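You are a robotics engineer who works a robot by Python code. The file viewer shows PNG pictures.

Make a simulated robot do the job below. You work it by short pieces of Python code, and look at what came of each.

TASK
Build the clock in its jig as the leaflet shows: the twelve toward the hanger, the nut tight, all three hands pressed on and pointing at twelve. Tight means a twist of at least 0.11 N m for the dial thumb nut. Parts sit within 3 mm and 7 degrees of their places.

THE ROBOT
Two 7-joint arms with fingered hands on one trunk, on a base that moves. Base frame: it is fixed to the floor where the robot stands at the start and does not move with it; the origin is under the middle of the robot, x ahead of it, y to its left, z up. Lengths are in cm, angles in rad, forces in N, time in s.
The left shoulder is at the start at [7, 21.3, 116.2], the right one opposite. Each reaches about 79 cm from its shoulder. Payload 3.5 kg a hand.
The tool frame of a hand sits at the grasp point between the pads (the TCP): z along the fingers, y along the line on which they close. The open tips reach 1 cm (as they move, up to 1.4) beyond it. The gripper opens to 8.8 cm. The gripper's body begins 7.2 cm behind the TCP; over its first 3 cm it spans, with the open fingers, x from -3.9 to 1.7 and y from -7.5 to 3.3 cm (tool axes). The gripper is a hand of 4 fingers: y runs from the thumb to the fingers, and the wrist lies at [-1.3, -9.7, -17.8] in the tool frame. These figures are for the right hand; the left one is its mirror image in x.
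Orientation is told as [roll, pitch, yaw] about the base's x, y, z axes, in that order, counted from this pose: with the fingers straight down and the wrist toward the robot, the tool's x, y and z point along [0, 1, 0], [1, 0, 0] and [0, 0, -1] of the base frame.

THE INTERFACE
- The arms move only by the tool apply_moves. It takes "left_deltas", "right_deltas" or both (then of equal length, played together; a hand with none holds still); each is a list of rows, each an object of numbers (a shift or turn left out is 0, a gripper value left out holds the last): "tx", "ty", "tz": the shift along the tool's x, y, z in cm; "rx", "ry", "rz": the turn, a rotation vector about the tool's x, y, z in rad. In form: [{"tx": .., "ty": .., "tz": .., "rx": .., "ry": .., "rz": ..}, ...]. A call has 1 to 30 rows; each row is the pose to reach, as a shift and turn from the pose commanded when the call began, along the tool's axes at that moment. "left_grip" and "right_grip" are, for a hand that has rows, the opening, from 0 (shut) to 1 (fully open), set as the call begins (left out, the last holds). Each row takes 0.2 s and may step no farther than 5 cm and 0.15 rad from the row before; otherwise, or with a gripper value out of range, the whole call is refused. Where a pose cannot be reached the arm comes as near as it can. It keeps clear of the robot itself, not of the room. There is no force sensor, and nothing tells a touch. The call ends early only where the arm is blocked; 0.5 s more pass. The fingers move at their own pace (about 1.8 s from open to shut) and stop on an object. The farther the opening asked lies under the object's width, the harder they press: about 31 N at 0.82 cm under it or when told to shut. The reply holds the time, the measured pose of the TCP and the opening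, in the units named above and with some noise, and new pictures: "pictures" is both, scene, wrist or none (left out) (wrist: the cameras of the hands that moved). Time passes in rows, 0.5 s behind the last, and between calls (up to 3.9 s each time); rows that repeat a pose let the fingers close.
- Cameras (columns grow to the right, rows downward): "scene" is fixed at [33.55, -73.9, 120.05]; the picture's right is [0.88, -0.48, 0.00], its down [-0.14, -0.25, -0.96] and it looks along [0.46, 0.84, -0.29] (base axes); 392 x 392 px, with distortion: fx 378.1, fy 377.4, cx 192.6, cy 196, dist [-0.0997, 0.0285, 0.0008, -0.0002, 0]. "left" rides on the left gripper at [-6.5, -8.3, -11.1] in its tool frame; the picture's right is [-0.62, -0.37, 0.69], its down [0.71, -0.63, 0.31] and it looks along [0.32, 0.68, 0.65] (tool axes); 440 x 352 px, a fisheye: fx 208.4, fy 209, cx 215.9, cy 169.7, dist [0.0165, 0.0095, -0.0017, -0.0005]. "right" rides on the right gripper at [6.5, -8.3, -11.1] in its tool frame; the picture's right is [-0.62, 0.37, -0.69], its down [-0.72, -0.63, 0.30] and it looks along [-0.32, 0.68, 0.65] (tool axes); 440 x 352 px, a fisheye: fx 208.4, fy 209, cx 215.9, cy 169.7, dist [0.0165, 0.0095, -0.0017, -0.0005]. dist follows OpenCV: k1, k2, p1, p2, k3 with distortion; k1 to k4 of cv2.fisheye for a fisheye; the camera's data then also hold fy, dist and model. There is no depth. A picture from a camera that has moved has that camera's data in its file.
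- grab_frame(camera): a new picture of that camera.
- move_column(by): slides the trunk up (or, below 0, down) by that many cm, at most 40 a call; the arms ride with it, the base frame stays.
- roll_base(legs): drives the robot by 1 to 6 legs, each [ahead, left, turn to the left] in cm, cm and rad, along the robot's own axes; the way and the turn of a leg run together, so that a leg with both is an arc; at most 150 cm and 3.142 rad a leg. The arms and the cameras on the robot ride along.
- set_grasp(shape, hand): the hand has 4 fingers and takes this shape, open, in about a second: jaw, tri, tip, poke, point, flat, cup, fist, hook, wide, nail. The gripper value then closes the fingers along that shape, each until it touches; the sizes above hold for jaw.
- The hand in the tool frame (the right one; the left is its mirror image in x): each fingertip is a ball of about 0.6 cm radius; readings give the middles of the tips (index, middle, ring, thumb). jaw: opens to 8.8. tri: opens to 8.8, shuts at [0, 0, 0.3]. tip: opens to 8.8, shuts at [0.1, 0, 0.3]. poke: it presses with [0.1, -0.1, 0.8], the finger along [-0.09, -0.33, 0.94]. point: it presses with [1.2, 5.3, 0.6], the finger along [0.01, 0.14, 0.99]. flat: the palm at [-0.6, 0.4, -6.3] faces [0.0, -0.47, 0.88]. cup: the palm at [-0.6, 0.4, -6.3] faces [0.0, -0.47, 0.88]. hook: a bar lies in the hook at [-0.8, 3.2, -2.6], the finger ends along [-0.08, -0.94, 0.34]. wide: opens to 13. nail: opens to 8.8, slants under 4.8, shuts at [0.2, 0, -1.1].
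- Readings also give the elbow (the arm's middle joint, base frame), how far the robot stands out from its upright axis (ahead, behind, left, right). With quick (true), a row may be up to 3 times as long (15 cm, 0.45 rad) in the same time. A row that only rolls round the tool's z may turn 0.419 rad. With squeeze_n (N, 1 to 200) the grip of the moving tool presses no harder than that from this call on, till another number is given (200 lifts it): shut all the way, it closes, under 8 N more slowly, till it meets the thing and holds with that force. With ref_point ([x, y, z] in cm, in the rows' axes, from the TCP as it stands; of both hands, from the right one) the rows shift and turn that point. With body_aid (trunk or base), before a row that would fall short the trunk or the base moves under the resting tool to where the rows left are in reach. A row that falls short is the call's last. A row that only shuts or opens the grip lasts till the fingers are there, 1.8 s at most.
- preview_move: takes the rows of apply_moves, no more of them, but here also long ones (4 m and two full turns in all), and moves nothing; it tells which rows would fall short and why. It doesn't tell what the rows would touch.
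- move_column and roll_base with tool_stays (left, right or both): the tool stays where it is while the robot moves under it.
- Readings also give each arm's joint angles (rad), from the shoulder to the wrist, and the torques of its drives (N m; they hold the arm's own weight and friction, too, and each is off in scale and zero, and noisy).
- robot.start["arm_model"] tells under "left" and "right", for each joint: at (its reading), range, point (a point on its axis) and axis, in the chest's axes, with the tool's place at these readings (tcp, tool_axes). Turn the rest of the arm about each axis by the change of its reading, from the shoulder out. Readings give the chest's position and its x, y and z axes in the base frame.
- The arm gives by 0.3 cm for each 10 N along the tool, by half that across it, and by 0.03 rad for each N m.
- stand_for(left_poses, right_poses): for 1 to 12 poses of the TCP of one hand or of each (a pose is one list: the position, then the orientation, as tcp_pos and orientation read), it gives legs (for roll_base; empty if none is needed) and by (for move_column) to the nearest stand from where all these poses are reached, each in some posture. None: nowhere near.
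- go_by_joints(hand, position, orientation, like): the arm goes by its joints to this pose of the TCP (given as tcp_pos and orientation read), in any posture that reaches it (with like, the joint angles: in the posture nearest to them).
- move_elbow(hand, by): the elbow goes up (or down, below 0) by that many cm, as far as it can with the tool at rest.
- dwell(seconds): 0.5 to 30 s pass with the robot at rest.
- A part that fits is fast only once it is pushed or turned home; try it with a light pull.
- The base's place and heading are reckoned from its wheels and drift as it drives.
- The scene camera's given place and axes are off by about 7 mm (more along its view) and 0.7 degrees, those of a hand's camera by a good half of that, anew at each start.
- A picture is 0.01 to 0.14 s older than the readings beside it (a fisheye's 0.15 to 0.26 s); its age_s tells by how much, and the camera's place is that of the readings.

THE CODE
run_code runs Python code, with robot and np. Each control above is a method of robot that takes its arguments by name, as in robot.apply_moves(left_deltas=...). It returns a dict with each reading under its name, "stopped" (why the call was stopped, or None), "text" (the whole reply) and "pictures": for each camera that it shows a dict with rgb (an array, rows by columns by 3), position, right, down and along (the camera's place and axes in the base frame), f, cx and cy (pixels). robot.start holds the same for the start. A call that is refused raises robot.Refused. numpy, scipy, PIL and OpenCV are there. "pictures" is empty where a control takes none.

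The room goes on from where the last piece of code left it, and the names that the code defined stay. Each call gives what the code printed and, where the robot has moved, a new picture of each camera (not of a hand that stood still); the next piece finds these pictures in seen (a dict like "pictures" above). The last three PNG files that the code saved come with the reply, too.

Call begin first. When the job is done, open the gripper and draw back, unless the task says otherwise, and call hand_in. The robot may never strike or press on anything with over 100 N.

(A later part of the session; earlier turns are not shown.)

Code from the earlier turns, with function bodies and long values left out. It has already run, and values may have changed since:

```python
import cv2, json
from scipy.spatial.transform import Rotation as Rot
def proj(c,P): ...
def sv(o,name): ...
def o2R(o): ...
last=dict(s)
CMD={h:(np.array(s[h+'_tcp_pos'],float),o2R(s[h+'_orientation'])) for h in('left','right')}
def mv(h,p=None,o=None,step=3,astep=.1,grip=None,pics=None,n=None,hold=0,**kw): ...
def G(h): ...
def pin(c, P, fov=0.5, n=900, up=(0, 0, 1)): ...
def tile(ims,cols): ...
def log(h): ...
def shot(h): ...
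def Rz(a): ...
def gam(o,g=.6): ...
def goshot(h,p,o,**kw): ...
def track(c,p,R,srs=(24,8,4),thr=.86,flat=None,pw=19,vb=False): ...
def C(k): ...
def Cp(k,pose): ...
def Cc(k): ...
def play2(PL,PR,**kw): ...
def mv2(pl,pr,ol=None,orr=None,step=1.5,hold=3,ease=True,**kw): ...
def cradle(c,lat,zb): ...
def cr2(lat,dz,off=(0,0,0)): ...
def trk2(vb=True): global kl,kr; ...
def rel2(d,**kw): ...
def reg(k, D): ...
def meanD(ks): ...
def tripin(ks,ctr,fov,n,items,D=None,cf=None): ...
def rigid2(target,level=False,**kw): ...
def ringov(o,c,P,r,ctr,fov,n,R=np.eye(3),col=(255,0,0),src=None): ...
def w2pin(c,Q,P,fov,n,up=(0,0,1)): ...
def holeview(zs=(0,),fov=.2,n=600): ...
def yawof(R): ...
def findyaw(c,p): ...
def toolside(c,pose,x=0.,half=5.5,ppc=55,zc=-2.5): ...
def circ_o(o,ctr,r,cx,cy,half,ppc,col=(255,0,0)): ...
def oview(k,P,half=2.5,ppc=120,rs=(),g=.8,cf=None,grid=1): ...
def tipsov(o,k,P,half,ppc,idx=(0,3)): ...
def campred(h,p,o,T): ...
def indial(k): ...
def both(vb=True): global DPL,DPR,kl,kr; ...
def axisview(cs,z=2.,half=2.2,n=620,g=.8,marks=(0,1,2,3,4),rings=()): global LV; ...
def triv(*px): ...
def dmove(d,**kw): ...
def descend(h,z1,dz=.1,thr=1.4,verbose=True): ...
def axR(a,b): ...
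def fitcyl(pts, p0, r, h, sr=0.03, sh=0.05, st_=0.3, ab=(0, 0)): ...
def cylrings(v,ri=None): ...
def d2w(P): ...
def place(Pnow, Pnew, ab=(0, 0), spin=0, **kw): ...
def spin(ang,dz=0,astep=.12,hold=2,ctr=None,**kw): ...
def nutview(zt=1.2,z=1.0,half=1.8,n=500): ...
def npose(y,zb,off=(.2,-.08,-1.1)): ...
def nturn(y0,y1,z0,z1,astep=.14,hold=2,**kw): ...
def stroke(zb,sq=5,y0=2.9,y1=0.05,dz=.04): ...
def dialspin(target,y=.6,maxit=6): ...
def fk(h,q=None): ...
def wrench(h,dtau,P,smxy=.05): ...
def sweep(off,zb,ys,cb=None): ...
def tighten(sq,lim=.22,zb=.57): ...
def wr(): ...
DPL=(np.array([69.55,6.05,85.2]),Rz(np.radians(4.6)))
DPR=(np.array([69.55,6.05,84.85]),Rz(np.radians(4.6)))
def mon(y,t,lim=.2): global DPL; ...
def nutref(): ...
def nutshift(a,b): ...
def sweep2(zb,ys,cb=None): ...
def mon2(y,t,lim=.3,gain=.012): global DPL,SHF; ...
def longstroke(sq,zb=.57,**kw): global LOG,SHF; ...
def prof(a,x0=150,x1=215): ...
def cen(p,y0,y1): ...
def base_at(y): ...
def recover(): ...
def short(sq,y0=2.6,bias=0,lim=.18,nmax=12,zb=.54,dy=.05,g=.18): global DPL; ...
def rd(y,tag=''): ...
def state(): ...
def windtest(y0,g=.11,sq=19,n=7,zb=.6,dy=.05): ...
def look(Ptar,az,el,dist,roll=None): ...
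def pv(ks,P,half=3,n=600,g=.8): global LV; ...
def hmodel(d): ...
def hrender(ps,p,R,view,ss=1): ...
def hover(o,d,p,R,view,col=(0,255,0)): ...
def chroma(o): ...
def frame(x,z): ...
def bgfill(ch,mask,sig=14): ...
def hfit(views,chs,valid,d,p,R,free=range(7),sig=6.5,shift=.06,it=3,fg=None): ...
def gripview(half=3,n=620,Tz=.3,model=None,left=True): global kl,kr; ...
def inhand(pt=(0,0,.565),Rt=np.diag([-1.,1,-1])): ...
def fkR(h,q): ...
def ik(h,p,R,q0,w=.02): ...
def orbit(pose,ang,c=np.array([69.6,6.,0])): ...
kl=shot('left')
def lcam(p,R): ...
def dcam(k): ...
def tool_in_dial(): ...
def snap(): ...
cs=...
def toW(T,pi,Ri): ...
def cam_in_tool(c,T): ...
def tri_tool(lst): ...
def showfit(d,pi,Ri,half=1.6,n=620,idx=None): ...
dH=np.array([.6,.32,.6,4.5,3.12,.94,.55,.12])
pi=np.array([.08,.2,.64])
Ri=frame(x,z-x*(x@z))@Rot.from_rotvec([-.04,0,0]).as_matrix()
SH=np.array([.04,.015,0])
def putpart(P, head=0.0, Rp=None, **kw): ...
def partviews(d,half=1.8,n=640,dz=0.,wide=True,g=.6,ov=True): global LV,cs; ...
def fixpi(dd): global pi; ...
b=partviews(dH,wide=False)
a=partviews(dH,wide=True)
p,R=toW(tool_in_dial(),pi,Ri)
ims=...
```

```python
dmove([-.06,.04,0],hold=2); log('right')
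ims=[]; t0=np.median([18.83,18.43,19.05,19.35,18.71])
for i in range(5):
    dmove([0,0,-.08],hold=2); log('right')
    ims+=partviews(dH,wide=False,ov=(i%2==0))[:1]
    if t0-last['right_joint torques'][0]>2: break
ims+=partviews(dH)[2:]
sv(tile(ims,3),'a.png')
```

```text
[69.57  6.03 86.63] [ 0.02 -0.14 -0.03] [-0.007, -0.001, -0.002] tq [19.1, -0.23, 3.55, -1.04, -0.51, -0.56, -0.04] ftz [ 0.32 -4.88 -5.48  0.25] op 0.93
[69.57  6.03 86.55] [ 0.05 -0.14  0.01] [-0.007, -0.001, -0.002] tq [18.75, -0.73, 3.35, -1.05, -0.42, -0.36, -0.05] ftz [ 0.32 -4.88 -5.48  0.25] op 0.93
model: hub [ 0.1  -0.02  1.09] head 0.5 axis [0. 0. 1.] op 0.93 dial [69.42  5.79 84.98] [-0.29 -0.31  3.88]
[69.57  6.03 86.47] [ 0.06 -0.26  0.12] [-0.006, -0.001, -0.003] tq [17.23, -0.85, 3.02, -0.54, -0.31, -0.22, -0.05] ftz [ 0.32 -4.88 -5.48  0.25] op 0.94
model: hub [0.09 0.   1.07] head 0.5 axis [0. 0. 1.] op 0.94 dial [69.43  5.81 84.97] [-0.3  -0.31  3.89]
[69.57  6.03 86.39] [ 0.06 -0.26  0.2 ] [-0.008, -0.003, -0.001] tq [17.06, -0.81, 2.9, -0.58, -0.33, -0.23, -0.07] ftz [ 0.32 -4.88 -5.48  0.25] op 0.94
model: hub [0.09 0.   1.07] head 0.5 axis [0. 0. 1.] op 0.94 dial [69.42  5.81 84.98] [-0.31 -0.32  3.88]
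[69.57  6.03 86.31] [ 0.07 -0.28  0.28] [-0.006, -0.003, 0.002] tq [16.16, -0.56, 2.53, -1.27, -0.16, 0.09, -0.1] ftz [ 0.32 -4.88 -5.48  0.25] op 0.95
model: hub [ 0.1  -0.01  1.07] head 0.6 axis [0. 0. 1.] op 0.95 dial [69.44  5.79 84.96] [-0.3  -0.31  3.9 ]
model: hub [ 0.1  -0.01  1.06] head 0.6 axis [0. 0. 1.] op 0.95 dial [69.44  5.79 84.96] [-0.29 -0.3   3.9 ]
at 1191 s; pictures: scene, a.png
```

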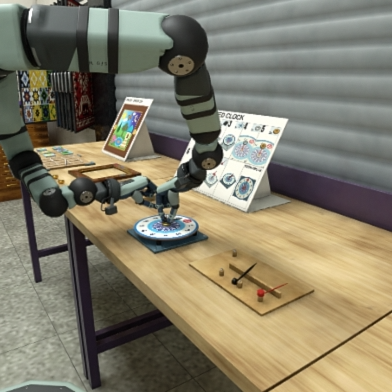

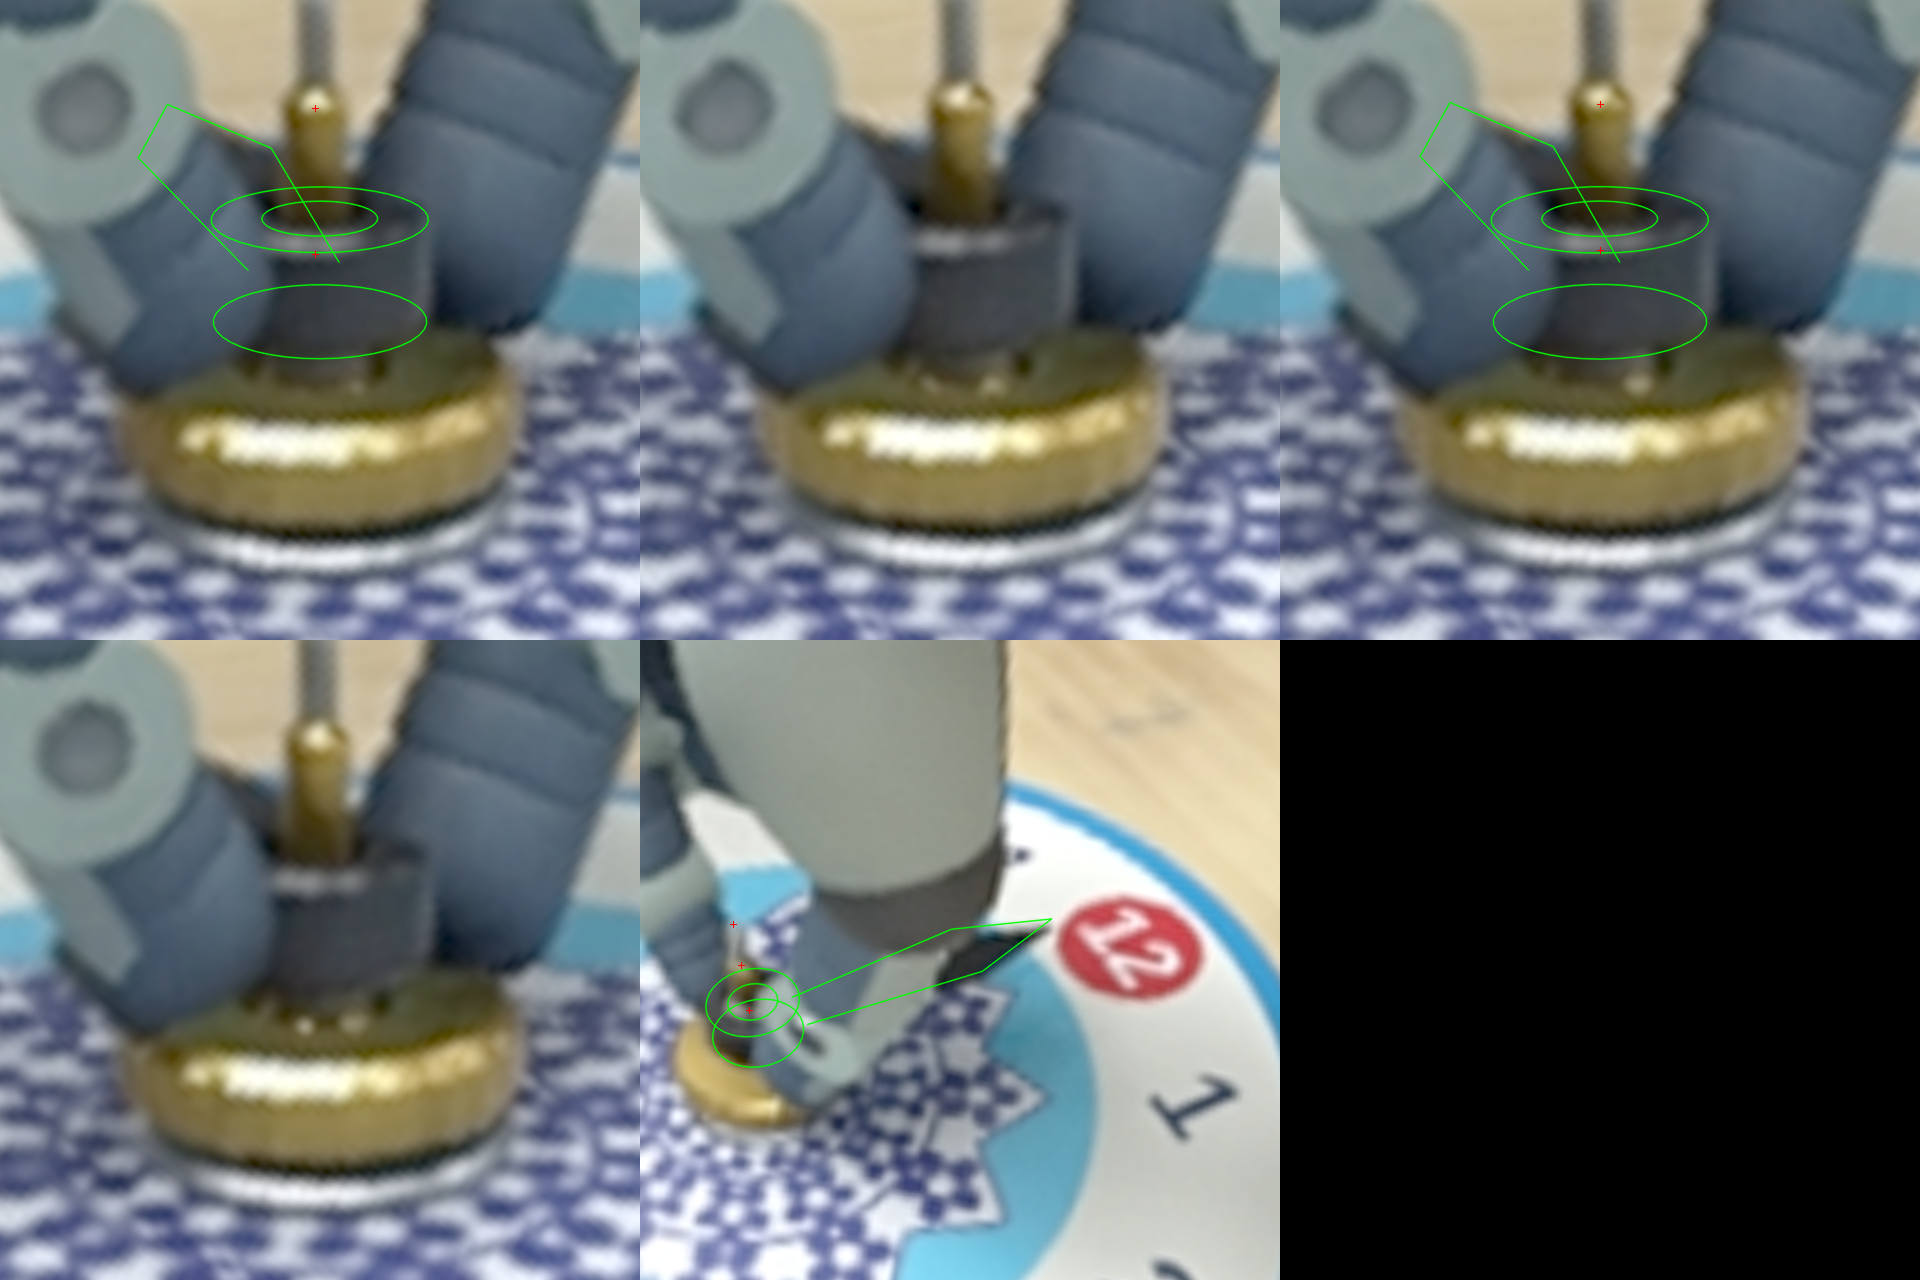

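```python
dmove([0,0,.24],hold=2); log('right')
mv('right',grip=.28,hold=6); log('right')
dmove([0,0,3.5],step=.7,hold=3)
def seatviews(d,z,head=0,half=1.8,n=640,g=.7,ov=True,more=()):
    global cs,LV
    cs=both(vb=False); print('dial',DPL[0],np.degrees(Rot.from_matrix(DPL[1]).as_euler('xyz'))); ims=[];LV=[]; p=SH+[0,0,z]; R=Rz(np.radians(head))
    for c,P,hf in [(cs[0],p+[0,0,.2],half),(cs[1],p+[0,0,.2],half),(cs[1],p+[2.5,0,0],4.8)]:
        fov=2*np.arctan(hf/np.linalg.norm(P-c['position'])); o=np.ascontiguousarray(gam(pin(c,P,fov,n),g)); vw=(c,P,fov,n); LV.append(vw)
        if ov:
            hover(o,d,p,R,vw)
            for d2,z2,h2 in more: hover(o,d2,SH+[0,0,z2],Rz(np.radians(h2)),vw,(255,0,255))
        ims.append(o)
    return ims
sv(tile(seatviews(dH,1.07)+seatviews(dH,1.07,ov=False),3),'a.png')
```

```text
[69.57  6.03 86.55] [-0.06 -0.07 -0.02] [-0.008, -0.002, -0.002] tq [18.37, -0.2, 3.53, -0.58, -0.5, -0.49, -0.04] ftz [ 0.32 -4.88 -5.48  0.25] op 0.95
[69.57  6.03 86.55] [-0.07 -0.06 -0.01] [-0.008, -0.0, 0.001] tq [18.85, -0.4, 3.58, -1.19, -0.48, -0.43, -0.06] ftz [ 0.28 -3.96 -4.73  0.32] op 2.47
dial [69.37  5.83 84.99] [-0.3  -0.32  3.87]
dial [69.37  5.83 84.99] [-0.3  -0.32  3.87]
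at 1196 s; pictures: scene, right, a.png
```

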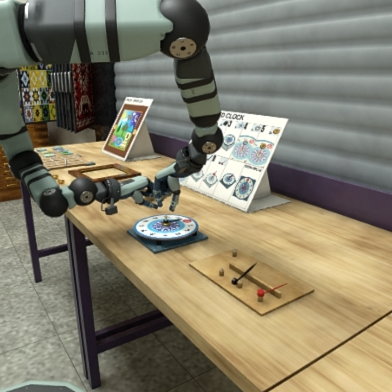

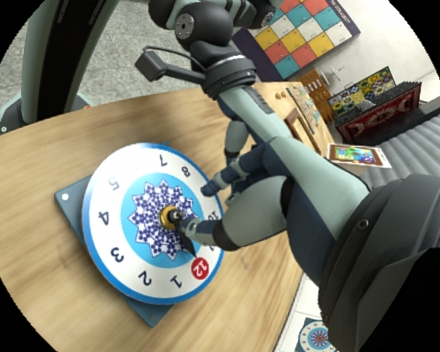

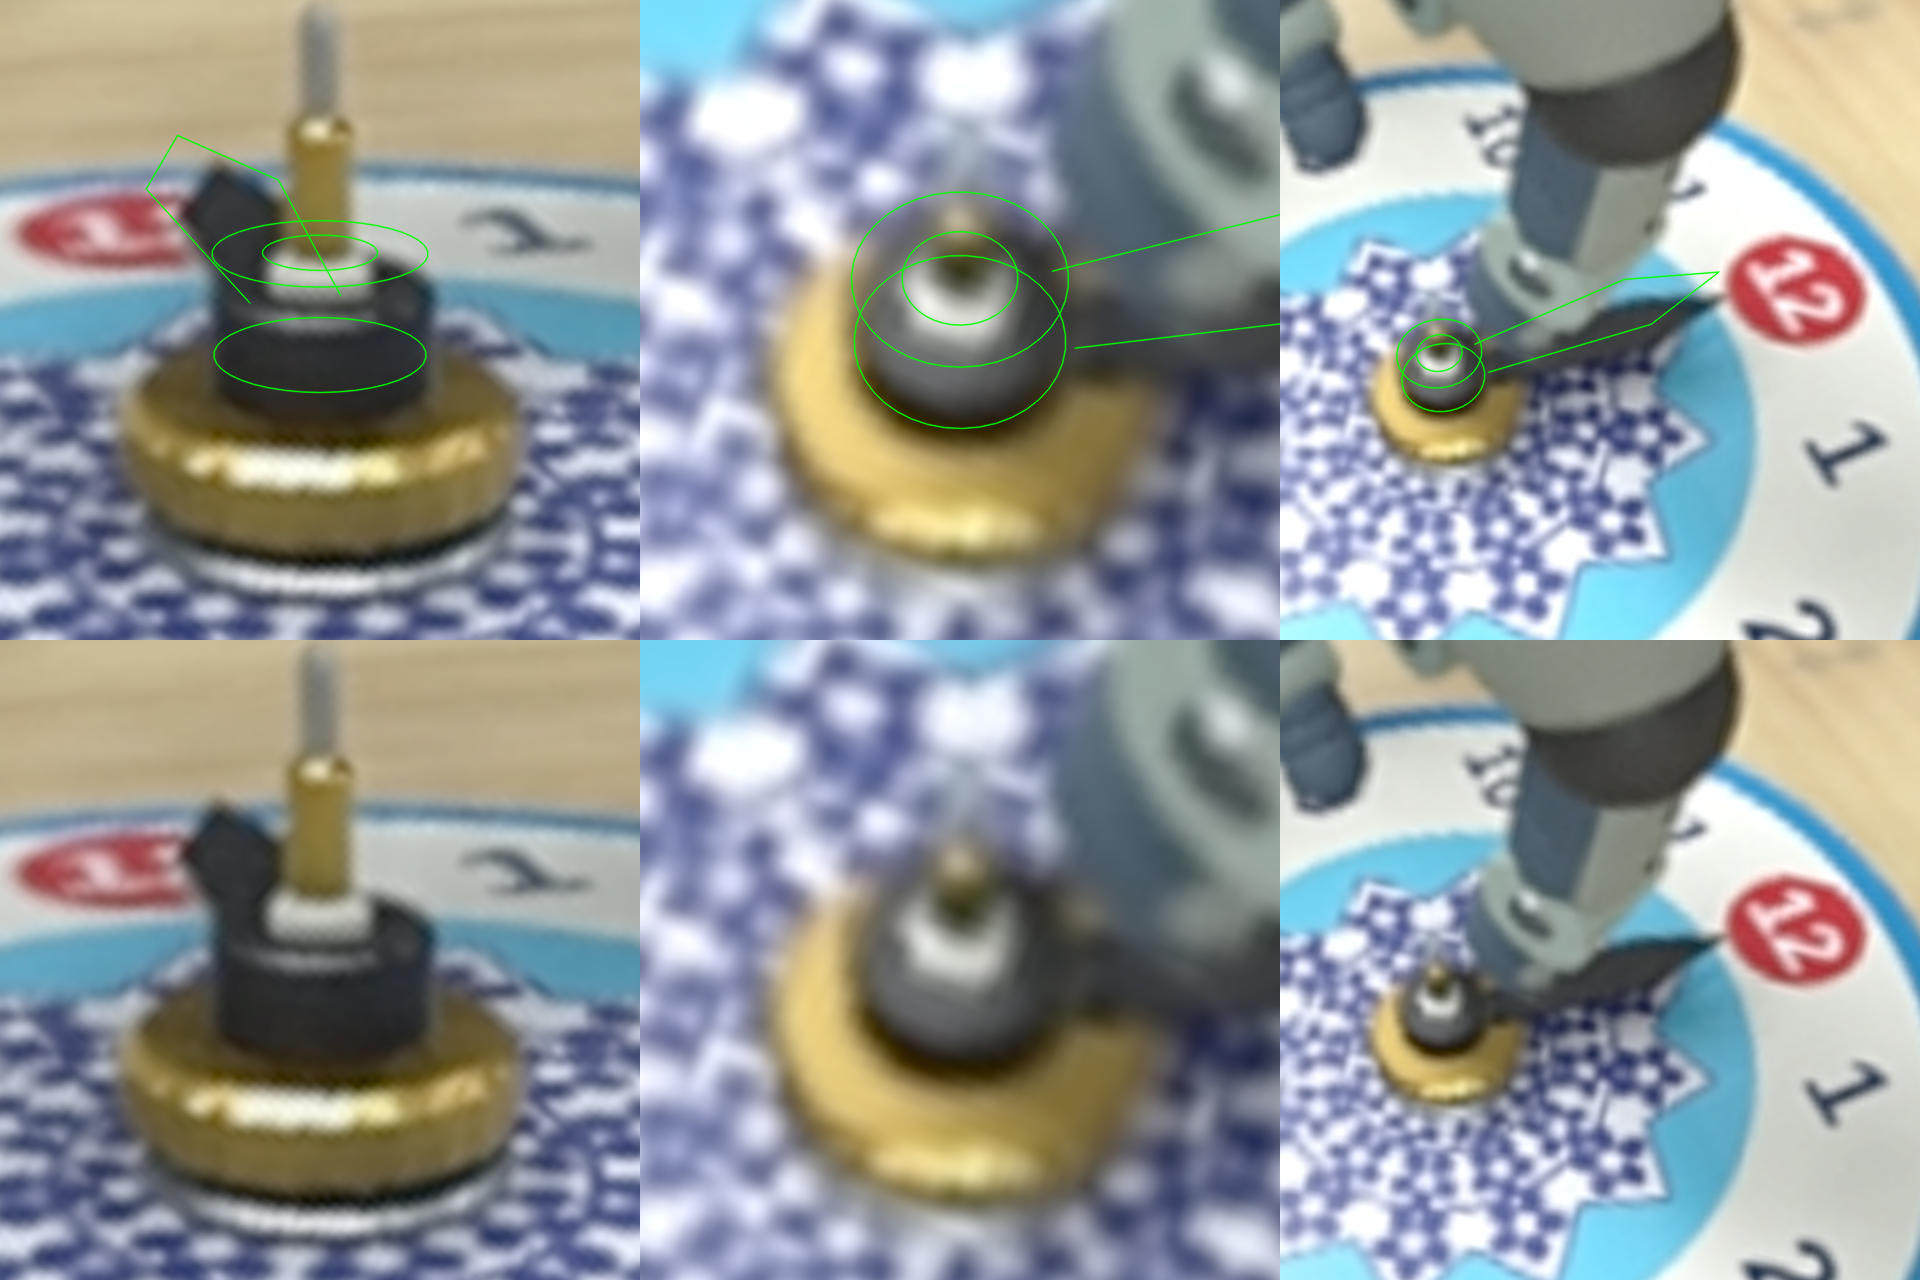

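```python
P,e=triv((219,161),None,(449,296)); print(P,e,np.degrees(np.arctan2(P[1]-SH[1],P[0]-SH[0])),np.linalg.norm((P-SH)[:2]))
dH[2]=.55
c=cs[0]; Pc=SH+[0,0,1.2]; fov=2*np.arctan(1.4/np.linalg.norm(Pc-c['position'])); o=np.ascontiguousarray(gam(pin(c,Pc,fov,900),.55)); o2=o.copy()
hover(o,dH,SH+[0,0,.87],Rz(np.radians(-4.5)),(c,Pc,fov,900))
ringov(o,c,SH+[0,0,.8],1.05,Pc,fov,900,np.eye(3)); ringov(o,c,SH+[0,0,.8],.42,Pc,fov,900,np.eye(3)); ringov(o,c,SH+[0,0,1.57],.3,Pc,fov,900,np.eye(3))
sv(tile([o,o2],2),'a.png')
cL=kl; oo=pin(Cc(kl),np.array([98,25,90.]),.62,900); sv(oo,'b.png')
```

```text
[ 4.57 -0.31  0.95] [0.0, 0.0] -4.150262636510018 4.542154096377349
at 1196 s; pictures: a.png, b.png
```

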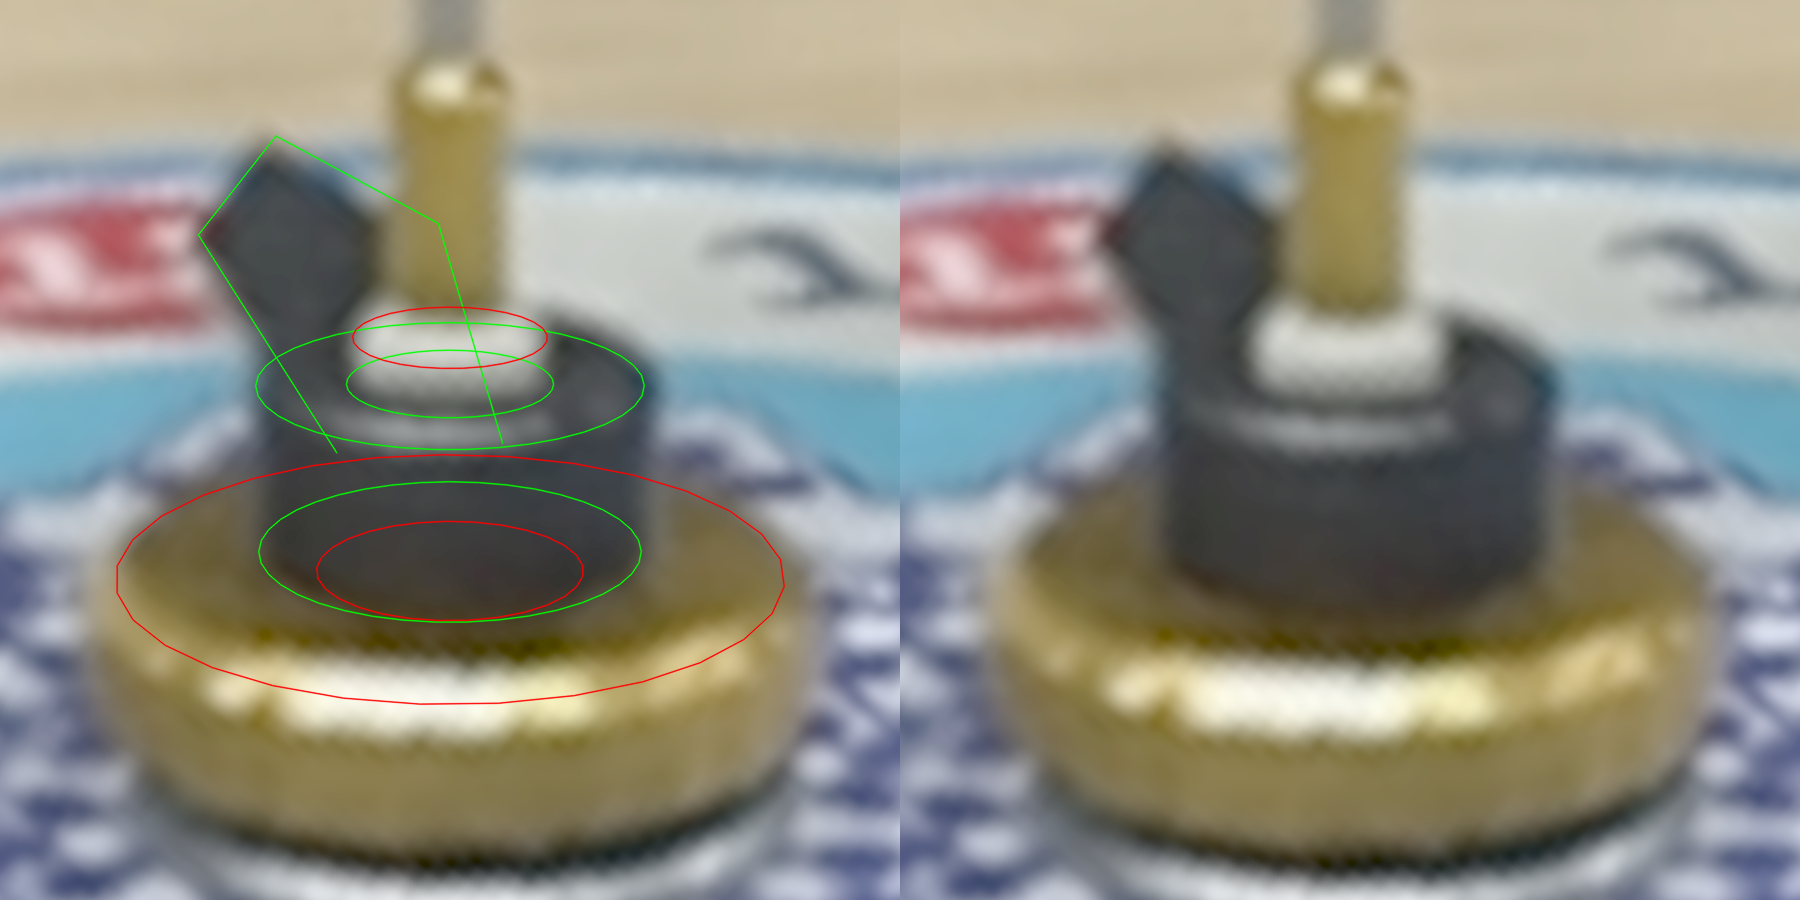

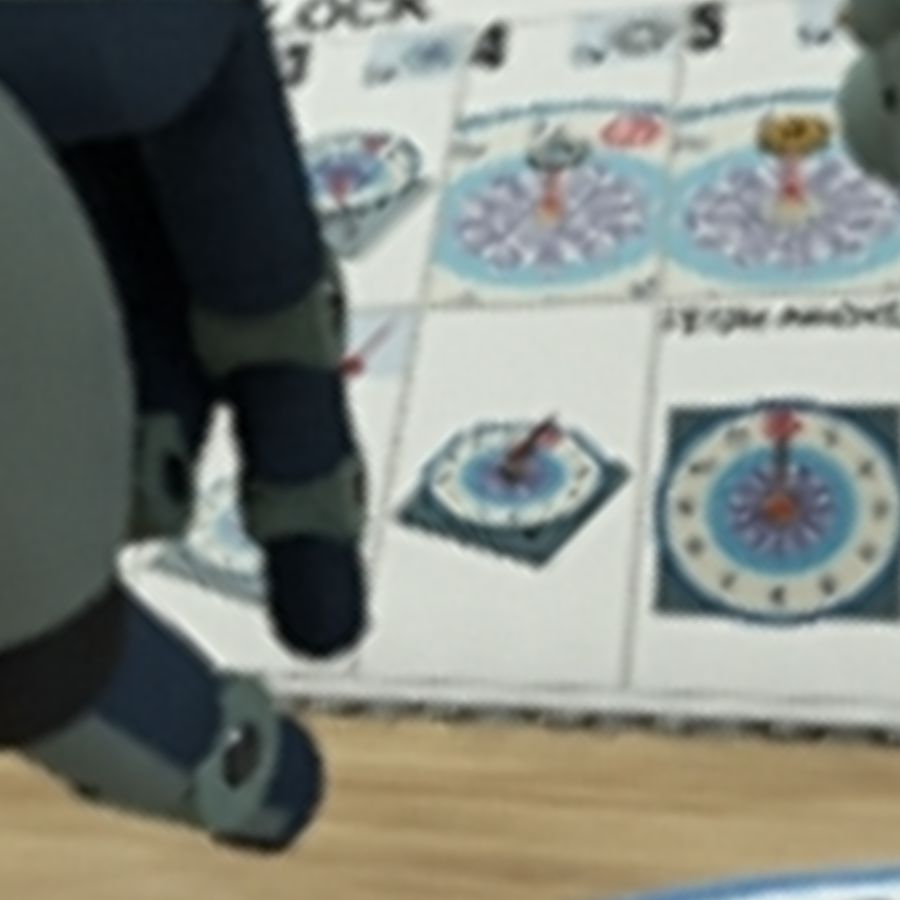

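```python
RV=lambda a: DPR[1]@o2R([0,0,a])
def dgo(P,a=None,**kw): return mv('right',d2w(P),None if a is None else RV(a),**kw)
dgo([3.15,-.2,4.6],np.pi/2,step=1)
dgo([3.15,-.2,1.3],step=.6,hold=3); log('right')
def tipang(L,z,guess,cams=None,span=8,d=None,show=False):
    # heading of a blade from its dark outline in the left camera
    pass
a=seatviews(dH,.87,head=-4.2,half=2.6); print(tool_in_dial()[0],np.array(last['right_fingertips'])[[0,3]])
dmove([0,.65,0],step=.2,hold=3); log('right')
b=seatviews(dH,.87,head=-4.2,half=2.6); print(tool_in_dial()[0])
sv(tile([a[0],a[2],b[0],b[2]],2),'a.png')
```

```text
[72.61  6.19 86.15] [-0.09 -0.21  0.01] [-0.006, -0.001, 0.002] tq [18.14, -0.66, 3.63, -1.06, -0.67, -0.32, -0.08] ftz [ 0.28 -3.96 -4.73  0.32] op 2.47
dial [69.38  5.84 84.99] [-0.3  -0.31  3.88]
[ 3.12 -0.23  1.3 ] [[ 0.12  1.77  0.28]
 [ 0.13 -1.95  0.32]]
[72.57  6.84 86.15] [-0.13 -0.22  0.04] [-0.006, -0.001, 0.002] tq [18.2, -0.75, 3.79, -0.84, -0.62, -0.27, -0.06] ftz [ 0.28 -3.96 -4.73  0.32] op 2.47
dial [69.37  5.84 84.98] [-0.3  -0.32  3.87]
[3.13 0.47 1.28]
at 1200 s; pictures: scene, right, a.png
```

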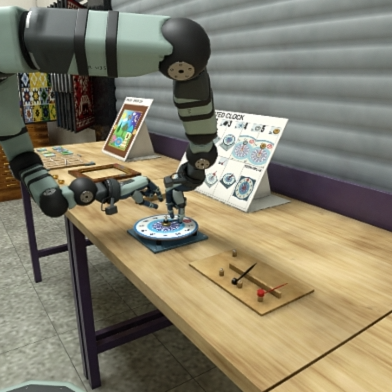

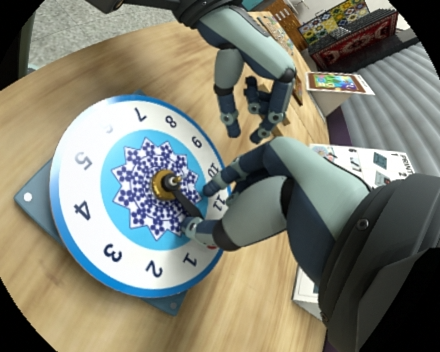

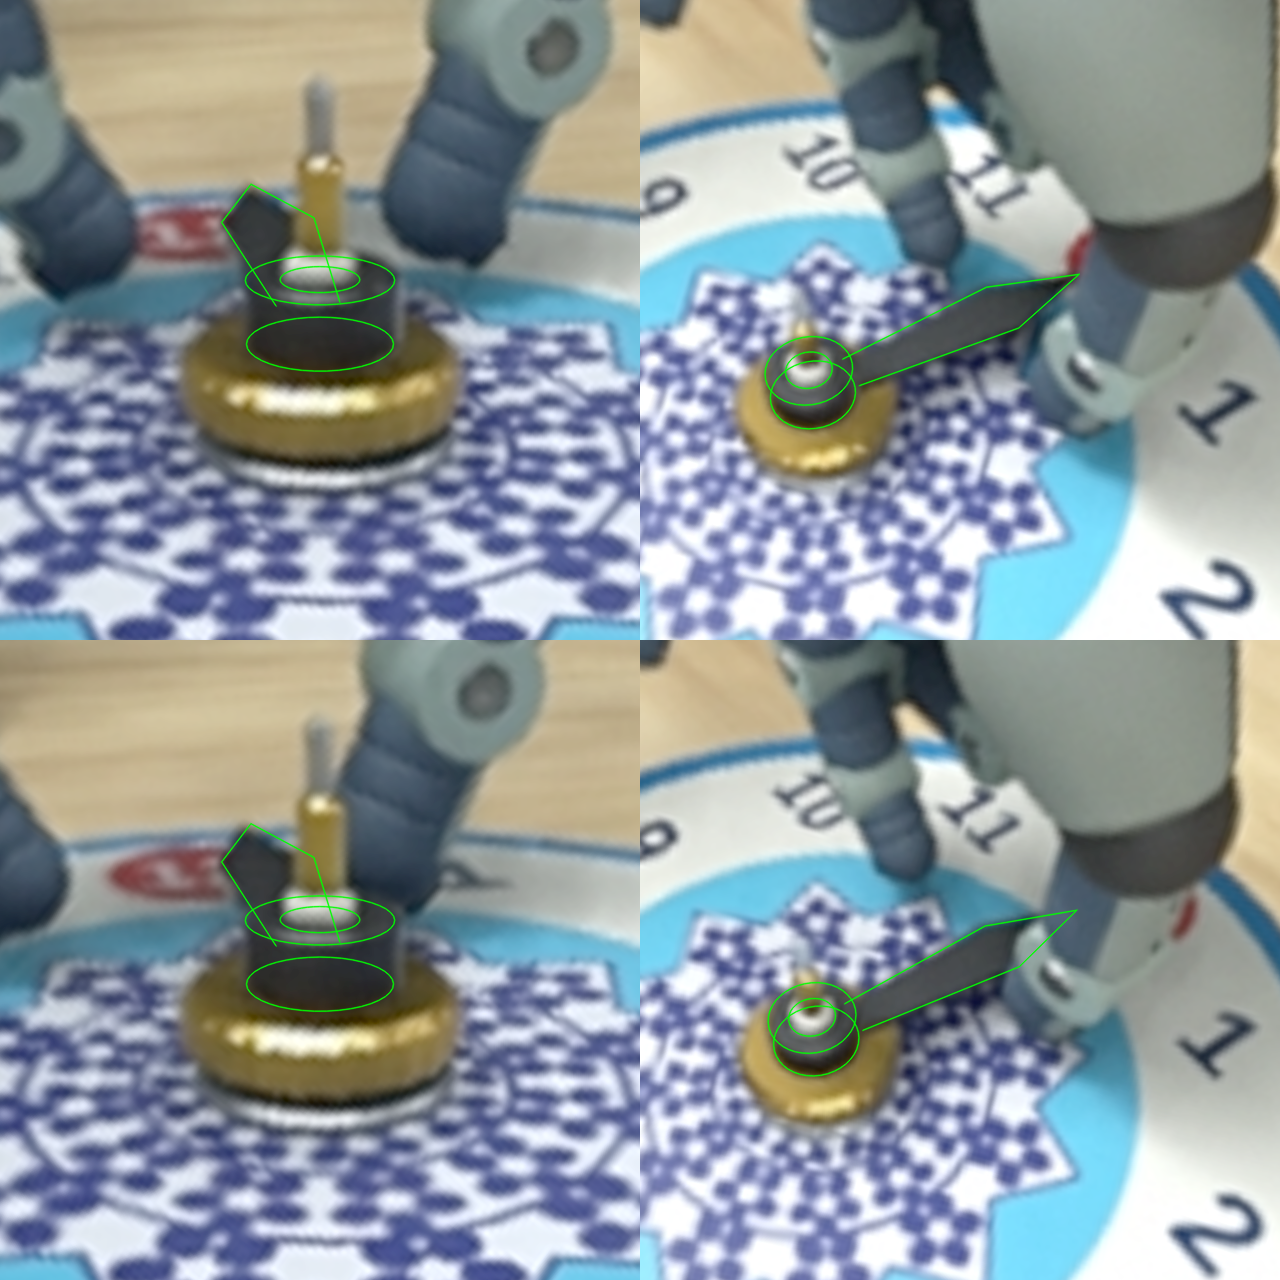

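```python
def headview(c,z,L=4.5,half=1.3,ppc=200,g=.7):
    # plan view of the plane z round the blade tip, with heading lines every 2 degrees
    n=int(2*half*ppc); x0=L-.6; i=half-(np.arange(n)+.5)/ppc
    Q=np.stack([x0+i[:,None]+0*i[None],i[None]+0*i[:,None],np.full((n,n),float(z))],-1)+[SH[0],SH[1],0]
    uv=proj(c,Q).astype(np.float32); o=np.ascontiguousarray(gam(cv2.remap(c['rgb'],uv[...,0],uv[...,1],cv2.INTER_CUBIC),g))
    for a in range(-8,9,2):
        pts=[((half-r*np.sin(np.radians(a)))*ppc,(half-(r*np.cos(np.radians(a))-x0))*ppc) for r in ((L-1.8 if a==0 else L+.05),L+.5)]
        cv2.line(o,tuple(int(v) for v in pts[0]),tuple(int(v) for v in pts[1]),(0,255,0) if a==0 else (255,255,0),1)
    return o
ims=[]
for dy in (.25,.12):
    dmove([0,dy,0],step=.07,hold=3); log('right'); cs=both(vb=False); print(tool_in_dial()[0],DPL[0],np.degrees(Rot.from_matrix(DPL[1]).as_euler('xyz'))); ims.append(headview(cs[0],.97))
sv(tile(ims,2),'a.png')
```

```text
[72.55  7.09 86.15] [-0.23 -0.19 -0.02] [-0.006, -0.001, 0.002] tq [18.79, -0.42, 3.92, -0.82, -0.6, -0.28, -0.05] ftz [ 0.28 -3.96 -4.73  0.32] op 2.47
[3.04 0.71 1.22] [69.38  5.84 84.99] [-0.29 -0.32  3.88]
[72.55  7.21 86.15] [-0.22 -0.14  0.04] [-0.006, -0.001, 0.002] tq [18.59, -0.21, 3.92, -0.86, -0.61, -0.27, -0.05] ftz [ 0.28 -3.96 -4.73  0.32] op 2.47
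[3.11 0.79 1.26] [69.38  5.84 84.99] [-0.3  -0.32  3.89]
at 1203 s; pictures: scene, right, a.png
```

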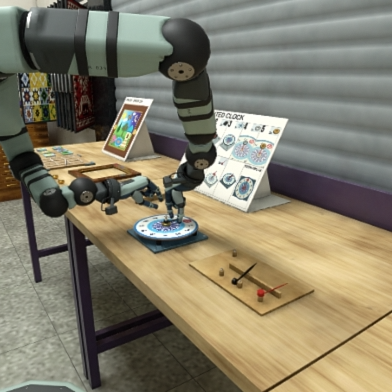

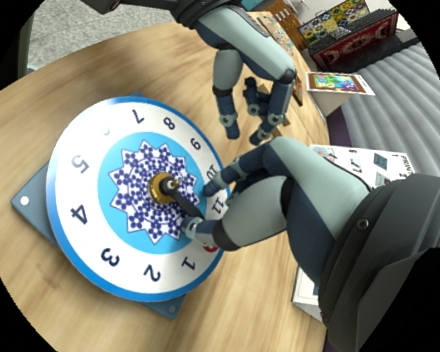

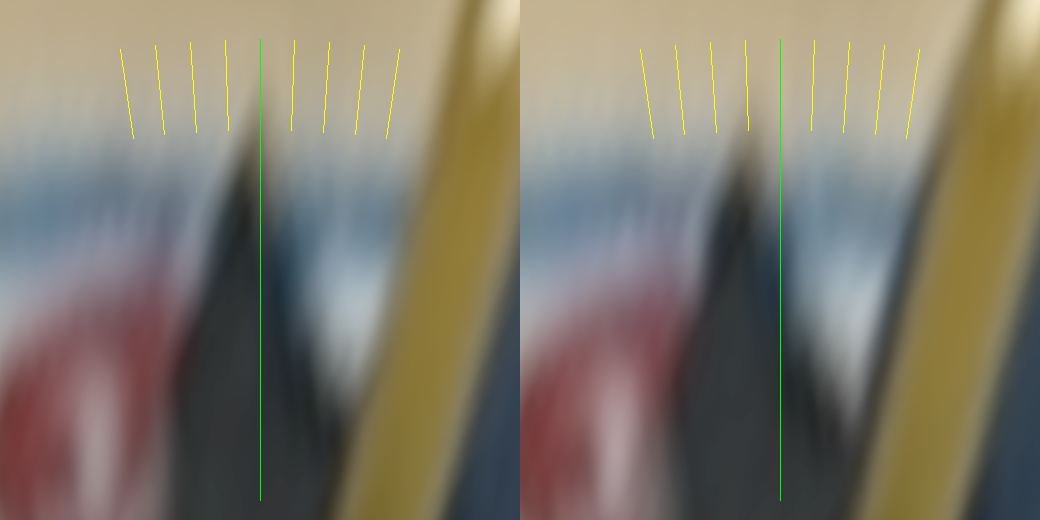

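```python
def heading(c,z,L=4.5,r0=.25,r1=.6,span=9,red=False):
    A=np.radians(np.linspace(-span,span,181)); rs=np.linspace(L-r1,L-r0,8)
    Q=np.stack([rs[:,None]*np.cos(A),rs[:,None]*np.sin(A),np.full((8,181),float(z))],-1)+[SH[0],SH[1],0]
    uv=proj(c,Q).astype(np.float32); o=cv2.remap(c['rgb'],uv[...,0],uv[...,1],cv2.INTER_CUBIC).astype(float)
    v=(o[...,1]+o[...,2]-2*o[...,0] if red else o.max(-1)).mean(0); i=v.argmin(); th=v[i]+.35*(np.median(v)-v[i]); a=b=i
    while a>0 and v[a-1]<th: a-=1
    while b<180 and v[b+1]<th: b+=1
    w=th-v[a:b+1]; return round(float(np.degrees((A[a:b+1]*w).sum()/w.sum())),2)
def lview():
    global kl,DPL
    kl=shot('left'); a=track(Cc(kl),*DPL,flat=.02)
    if a is not None: DPL=a
    kl['D']=DPL; return indial(kl)
print(heading(cs[0],.97))
dmove([0,-.95,0],step=.25,hold=2); print(heading(lview(),.97))
for i in range(10):
    dmove([0,-.06,0],hold=1); h=heading(lview(),.97); print(i,h)
    if h<1.4: break
dmove([0,.5,0],step=.25); dmove([0,0,3.3],step=.8,hold=2); c=lview(); print(heading(c,.97)); sv(headview(c,.97),'a.png')
```

```text
2.89
2.79
0 2.73
1 2.87
2 2.83
3 2.82
4 2.83
5 2.83
6 2.89
7 2.82
8 2.74
9 2.71
1.33
at 1212 s; pictures: scene, right, a.png
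```

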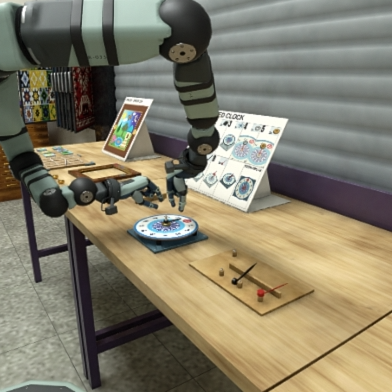

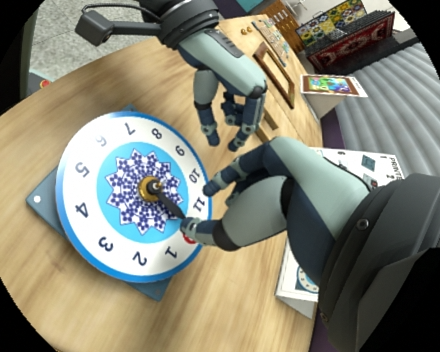

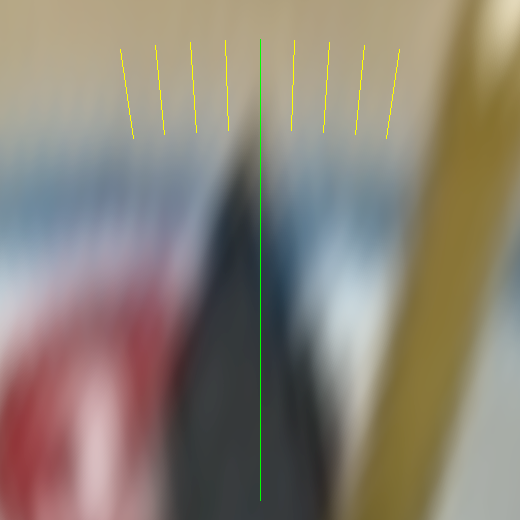

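```python
dgo([SH[0],SH[1],4.6],np.pi/2-.1,step=1,grip=.065,hold=6); ft=np.array(last['right_fingertips'])[[0,3]]; print(ft,last['right_opening'])
m=ft.mean(0); Rr=RV(np.pi/2-.1)
mv('right',d2w(SH+[0,0,2.75])-Rr@m,step=.5,hold=3); log('right')
a=seatviews(dH,.87,head=1,half=1.8); print(tool_in_dial()[0])
sv(tile(a[:2],2),'a.png')
```

```text
[[ 0.12  0.84  0.3 ]
 [ 0.   -0.84  0.24]] 0.69
[69.59  6.23 87.91] [-0.18 -0.22 -0.07] [-0.001, 0.007, 0.002] tq [17.5, -0.08, 3.94, -0.13, -0.63, -0.23, -0.06] ftz [ 0.3  -3.96 -4.63  0.24] op 0.69
dial [69.38  5.84 84.99] [-0.32 -0.32  3.87]
[0.12 0.08 2.97]
at 1216 s; pictures: scene, right, a.png
```

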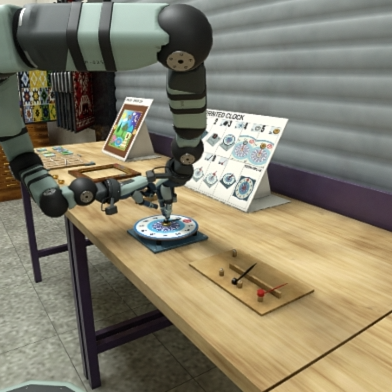

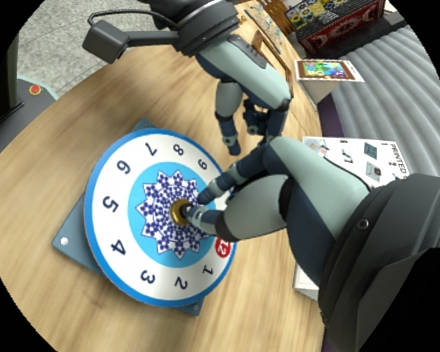

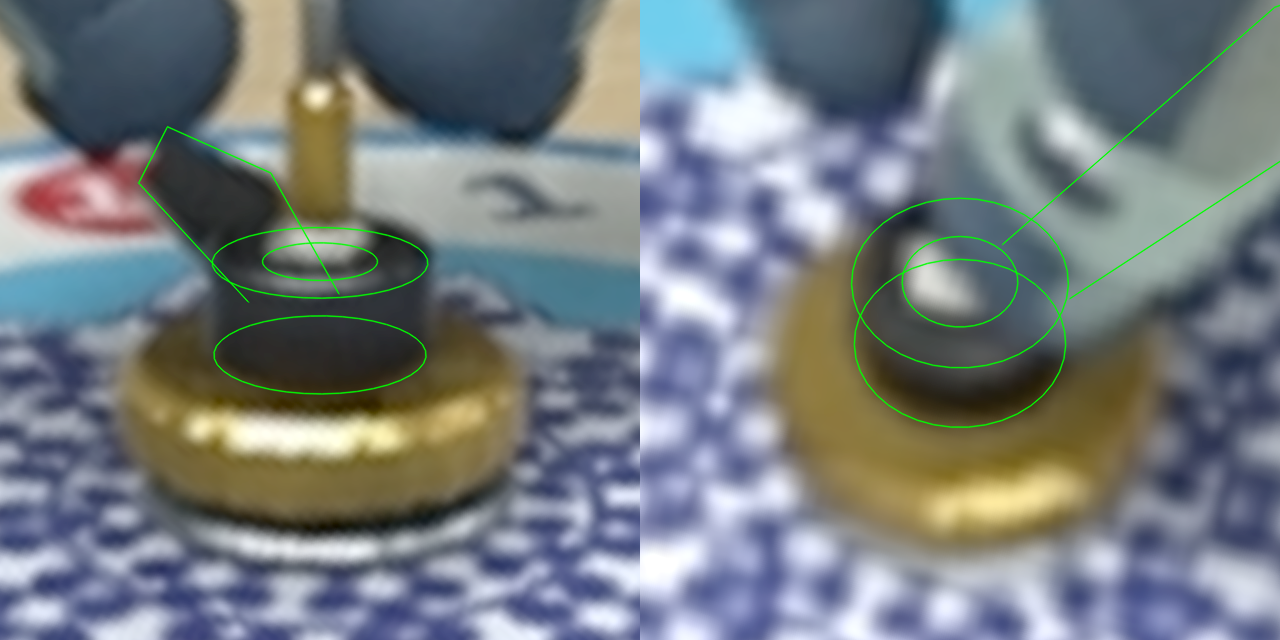

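```python
def closeup(c,z=1.4,half=1.3,n=480,g=.6):
    Pc=SH+[0,0,z]; fov=2*np.arctan(half/np.linalg.norm(Pc-c['position'])); o=np.ascontiguousarray(gam(pin(c,Pc,fov,n),g))
    for zz in np.arange(.6,3.6,.2):
        u=w2pin(c,SH+[-.6,0.1,zz],Pc,fov,n); cv2.line(o,(int(u[0])-4,int(round(u[1]))),(int(u[0])+4,int(round(u[1]))),(0,255,0),1)
    return o
ims=[closeup(cs[0])]
dmove([-.03,-.16,0],hold=2); dmove([0,0,-.5],step=.2,hold=2); log('right'); T0=np.array(last['right_joint torques']); ims.append(closeup(lview()))
for i in range(8):
    dmove([0,0,-.12],hold=2); dT=np.array(last['right_joint torques'])-T0; F=-dT[0]/.5
    print(i,CMD['right'][0][2].round(2),'F~',round(F,1),dT,np.array(last['right_fingertips'])[[0,3]].tolist()); 
    if F>2.5: ims.append(closeup(lview()))
    if F>14: break
sv(tile(ims,4),'a.png')
```

```text
[69.57  6.07 87.41] [-0.11 -0.03 -0.08] [-0.0, 0.006, 0.002] tq [17.35, -0.4, 3.91, 0.0, -0.6, -0.19, -0.06] ftz [ 0.3  -3.96 -4.63  0.24] op 0.69
0 87.29 F~ 1.0 [-0.5  -0.29  0.03 -0.19 -0.02 -0.04  0.01] [[0.12, 0.84, 0.3], [0.0, -0.84, 0.24]]
1 87.17 F~ 0.6 [-0.32 -0.24 -0.1  -0.09  0.01 -0.04  0.01] [[0.12, 0.84, 0.3], [0.0, -0.84, 0.24]]
2 87.05 F~ 0.6 [-0.31 -0.21 -0.31  0.32  0.13 -0.13  0.02] [[0.13, 0.97, 0.41], [0.0, -0.84, 0.24]]
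3 86.93 F~ 2.7 [-1.35 -0.37 -0.65 -0.13  0.22  0.01 -0.01] [[0.13, 0.97, 0.41], [-0.03, -1.01, 0.19]]
4 86.81 F~ 5.3 [-2.64 -0.16 -1.08 -0.07  0.34  0.09 -0.02] [[0.07, 0.55, 0.25], [0.04, -0.62, 0.2]]
5 86.69 F~ 6.5 [-3.27 -0.55 -1.62  0.01  0.72  0.26  0.  ] [[0.08, 0.46, 0.24], [0.01, -0.57, 0.04]]
6 86.57 F~ 9.6 [-4.8  -0.63 -2.09  0.25  0.76  0.27 -0.03] [[0.08, 0.46, 0.24], [-0.03, -0.61, 0.18]]
7 86.45 F~ 11.3 [-5.67 -0.74 -2.51  0.06  1.    0.4  -0.03] [[0.18, 0.48, 0.18], [-0.03, -0.61, 0.18]]
at 1226 s; pictures: scene, right, a.png
```

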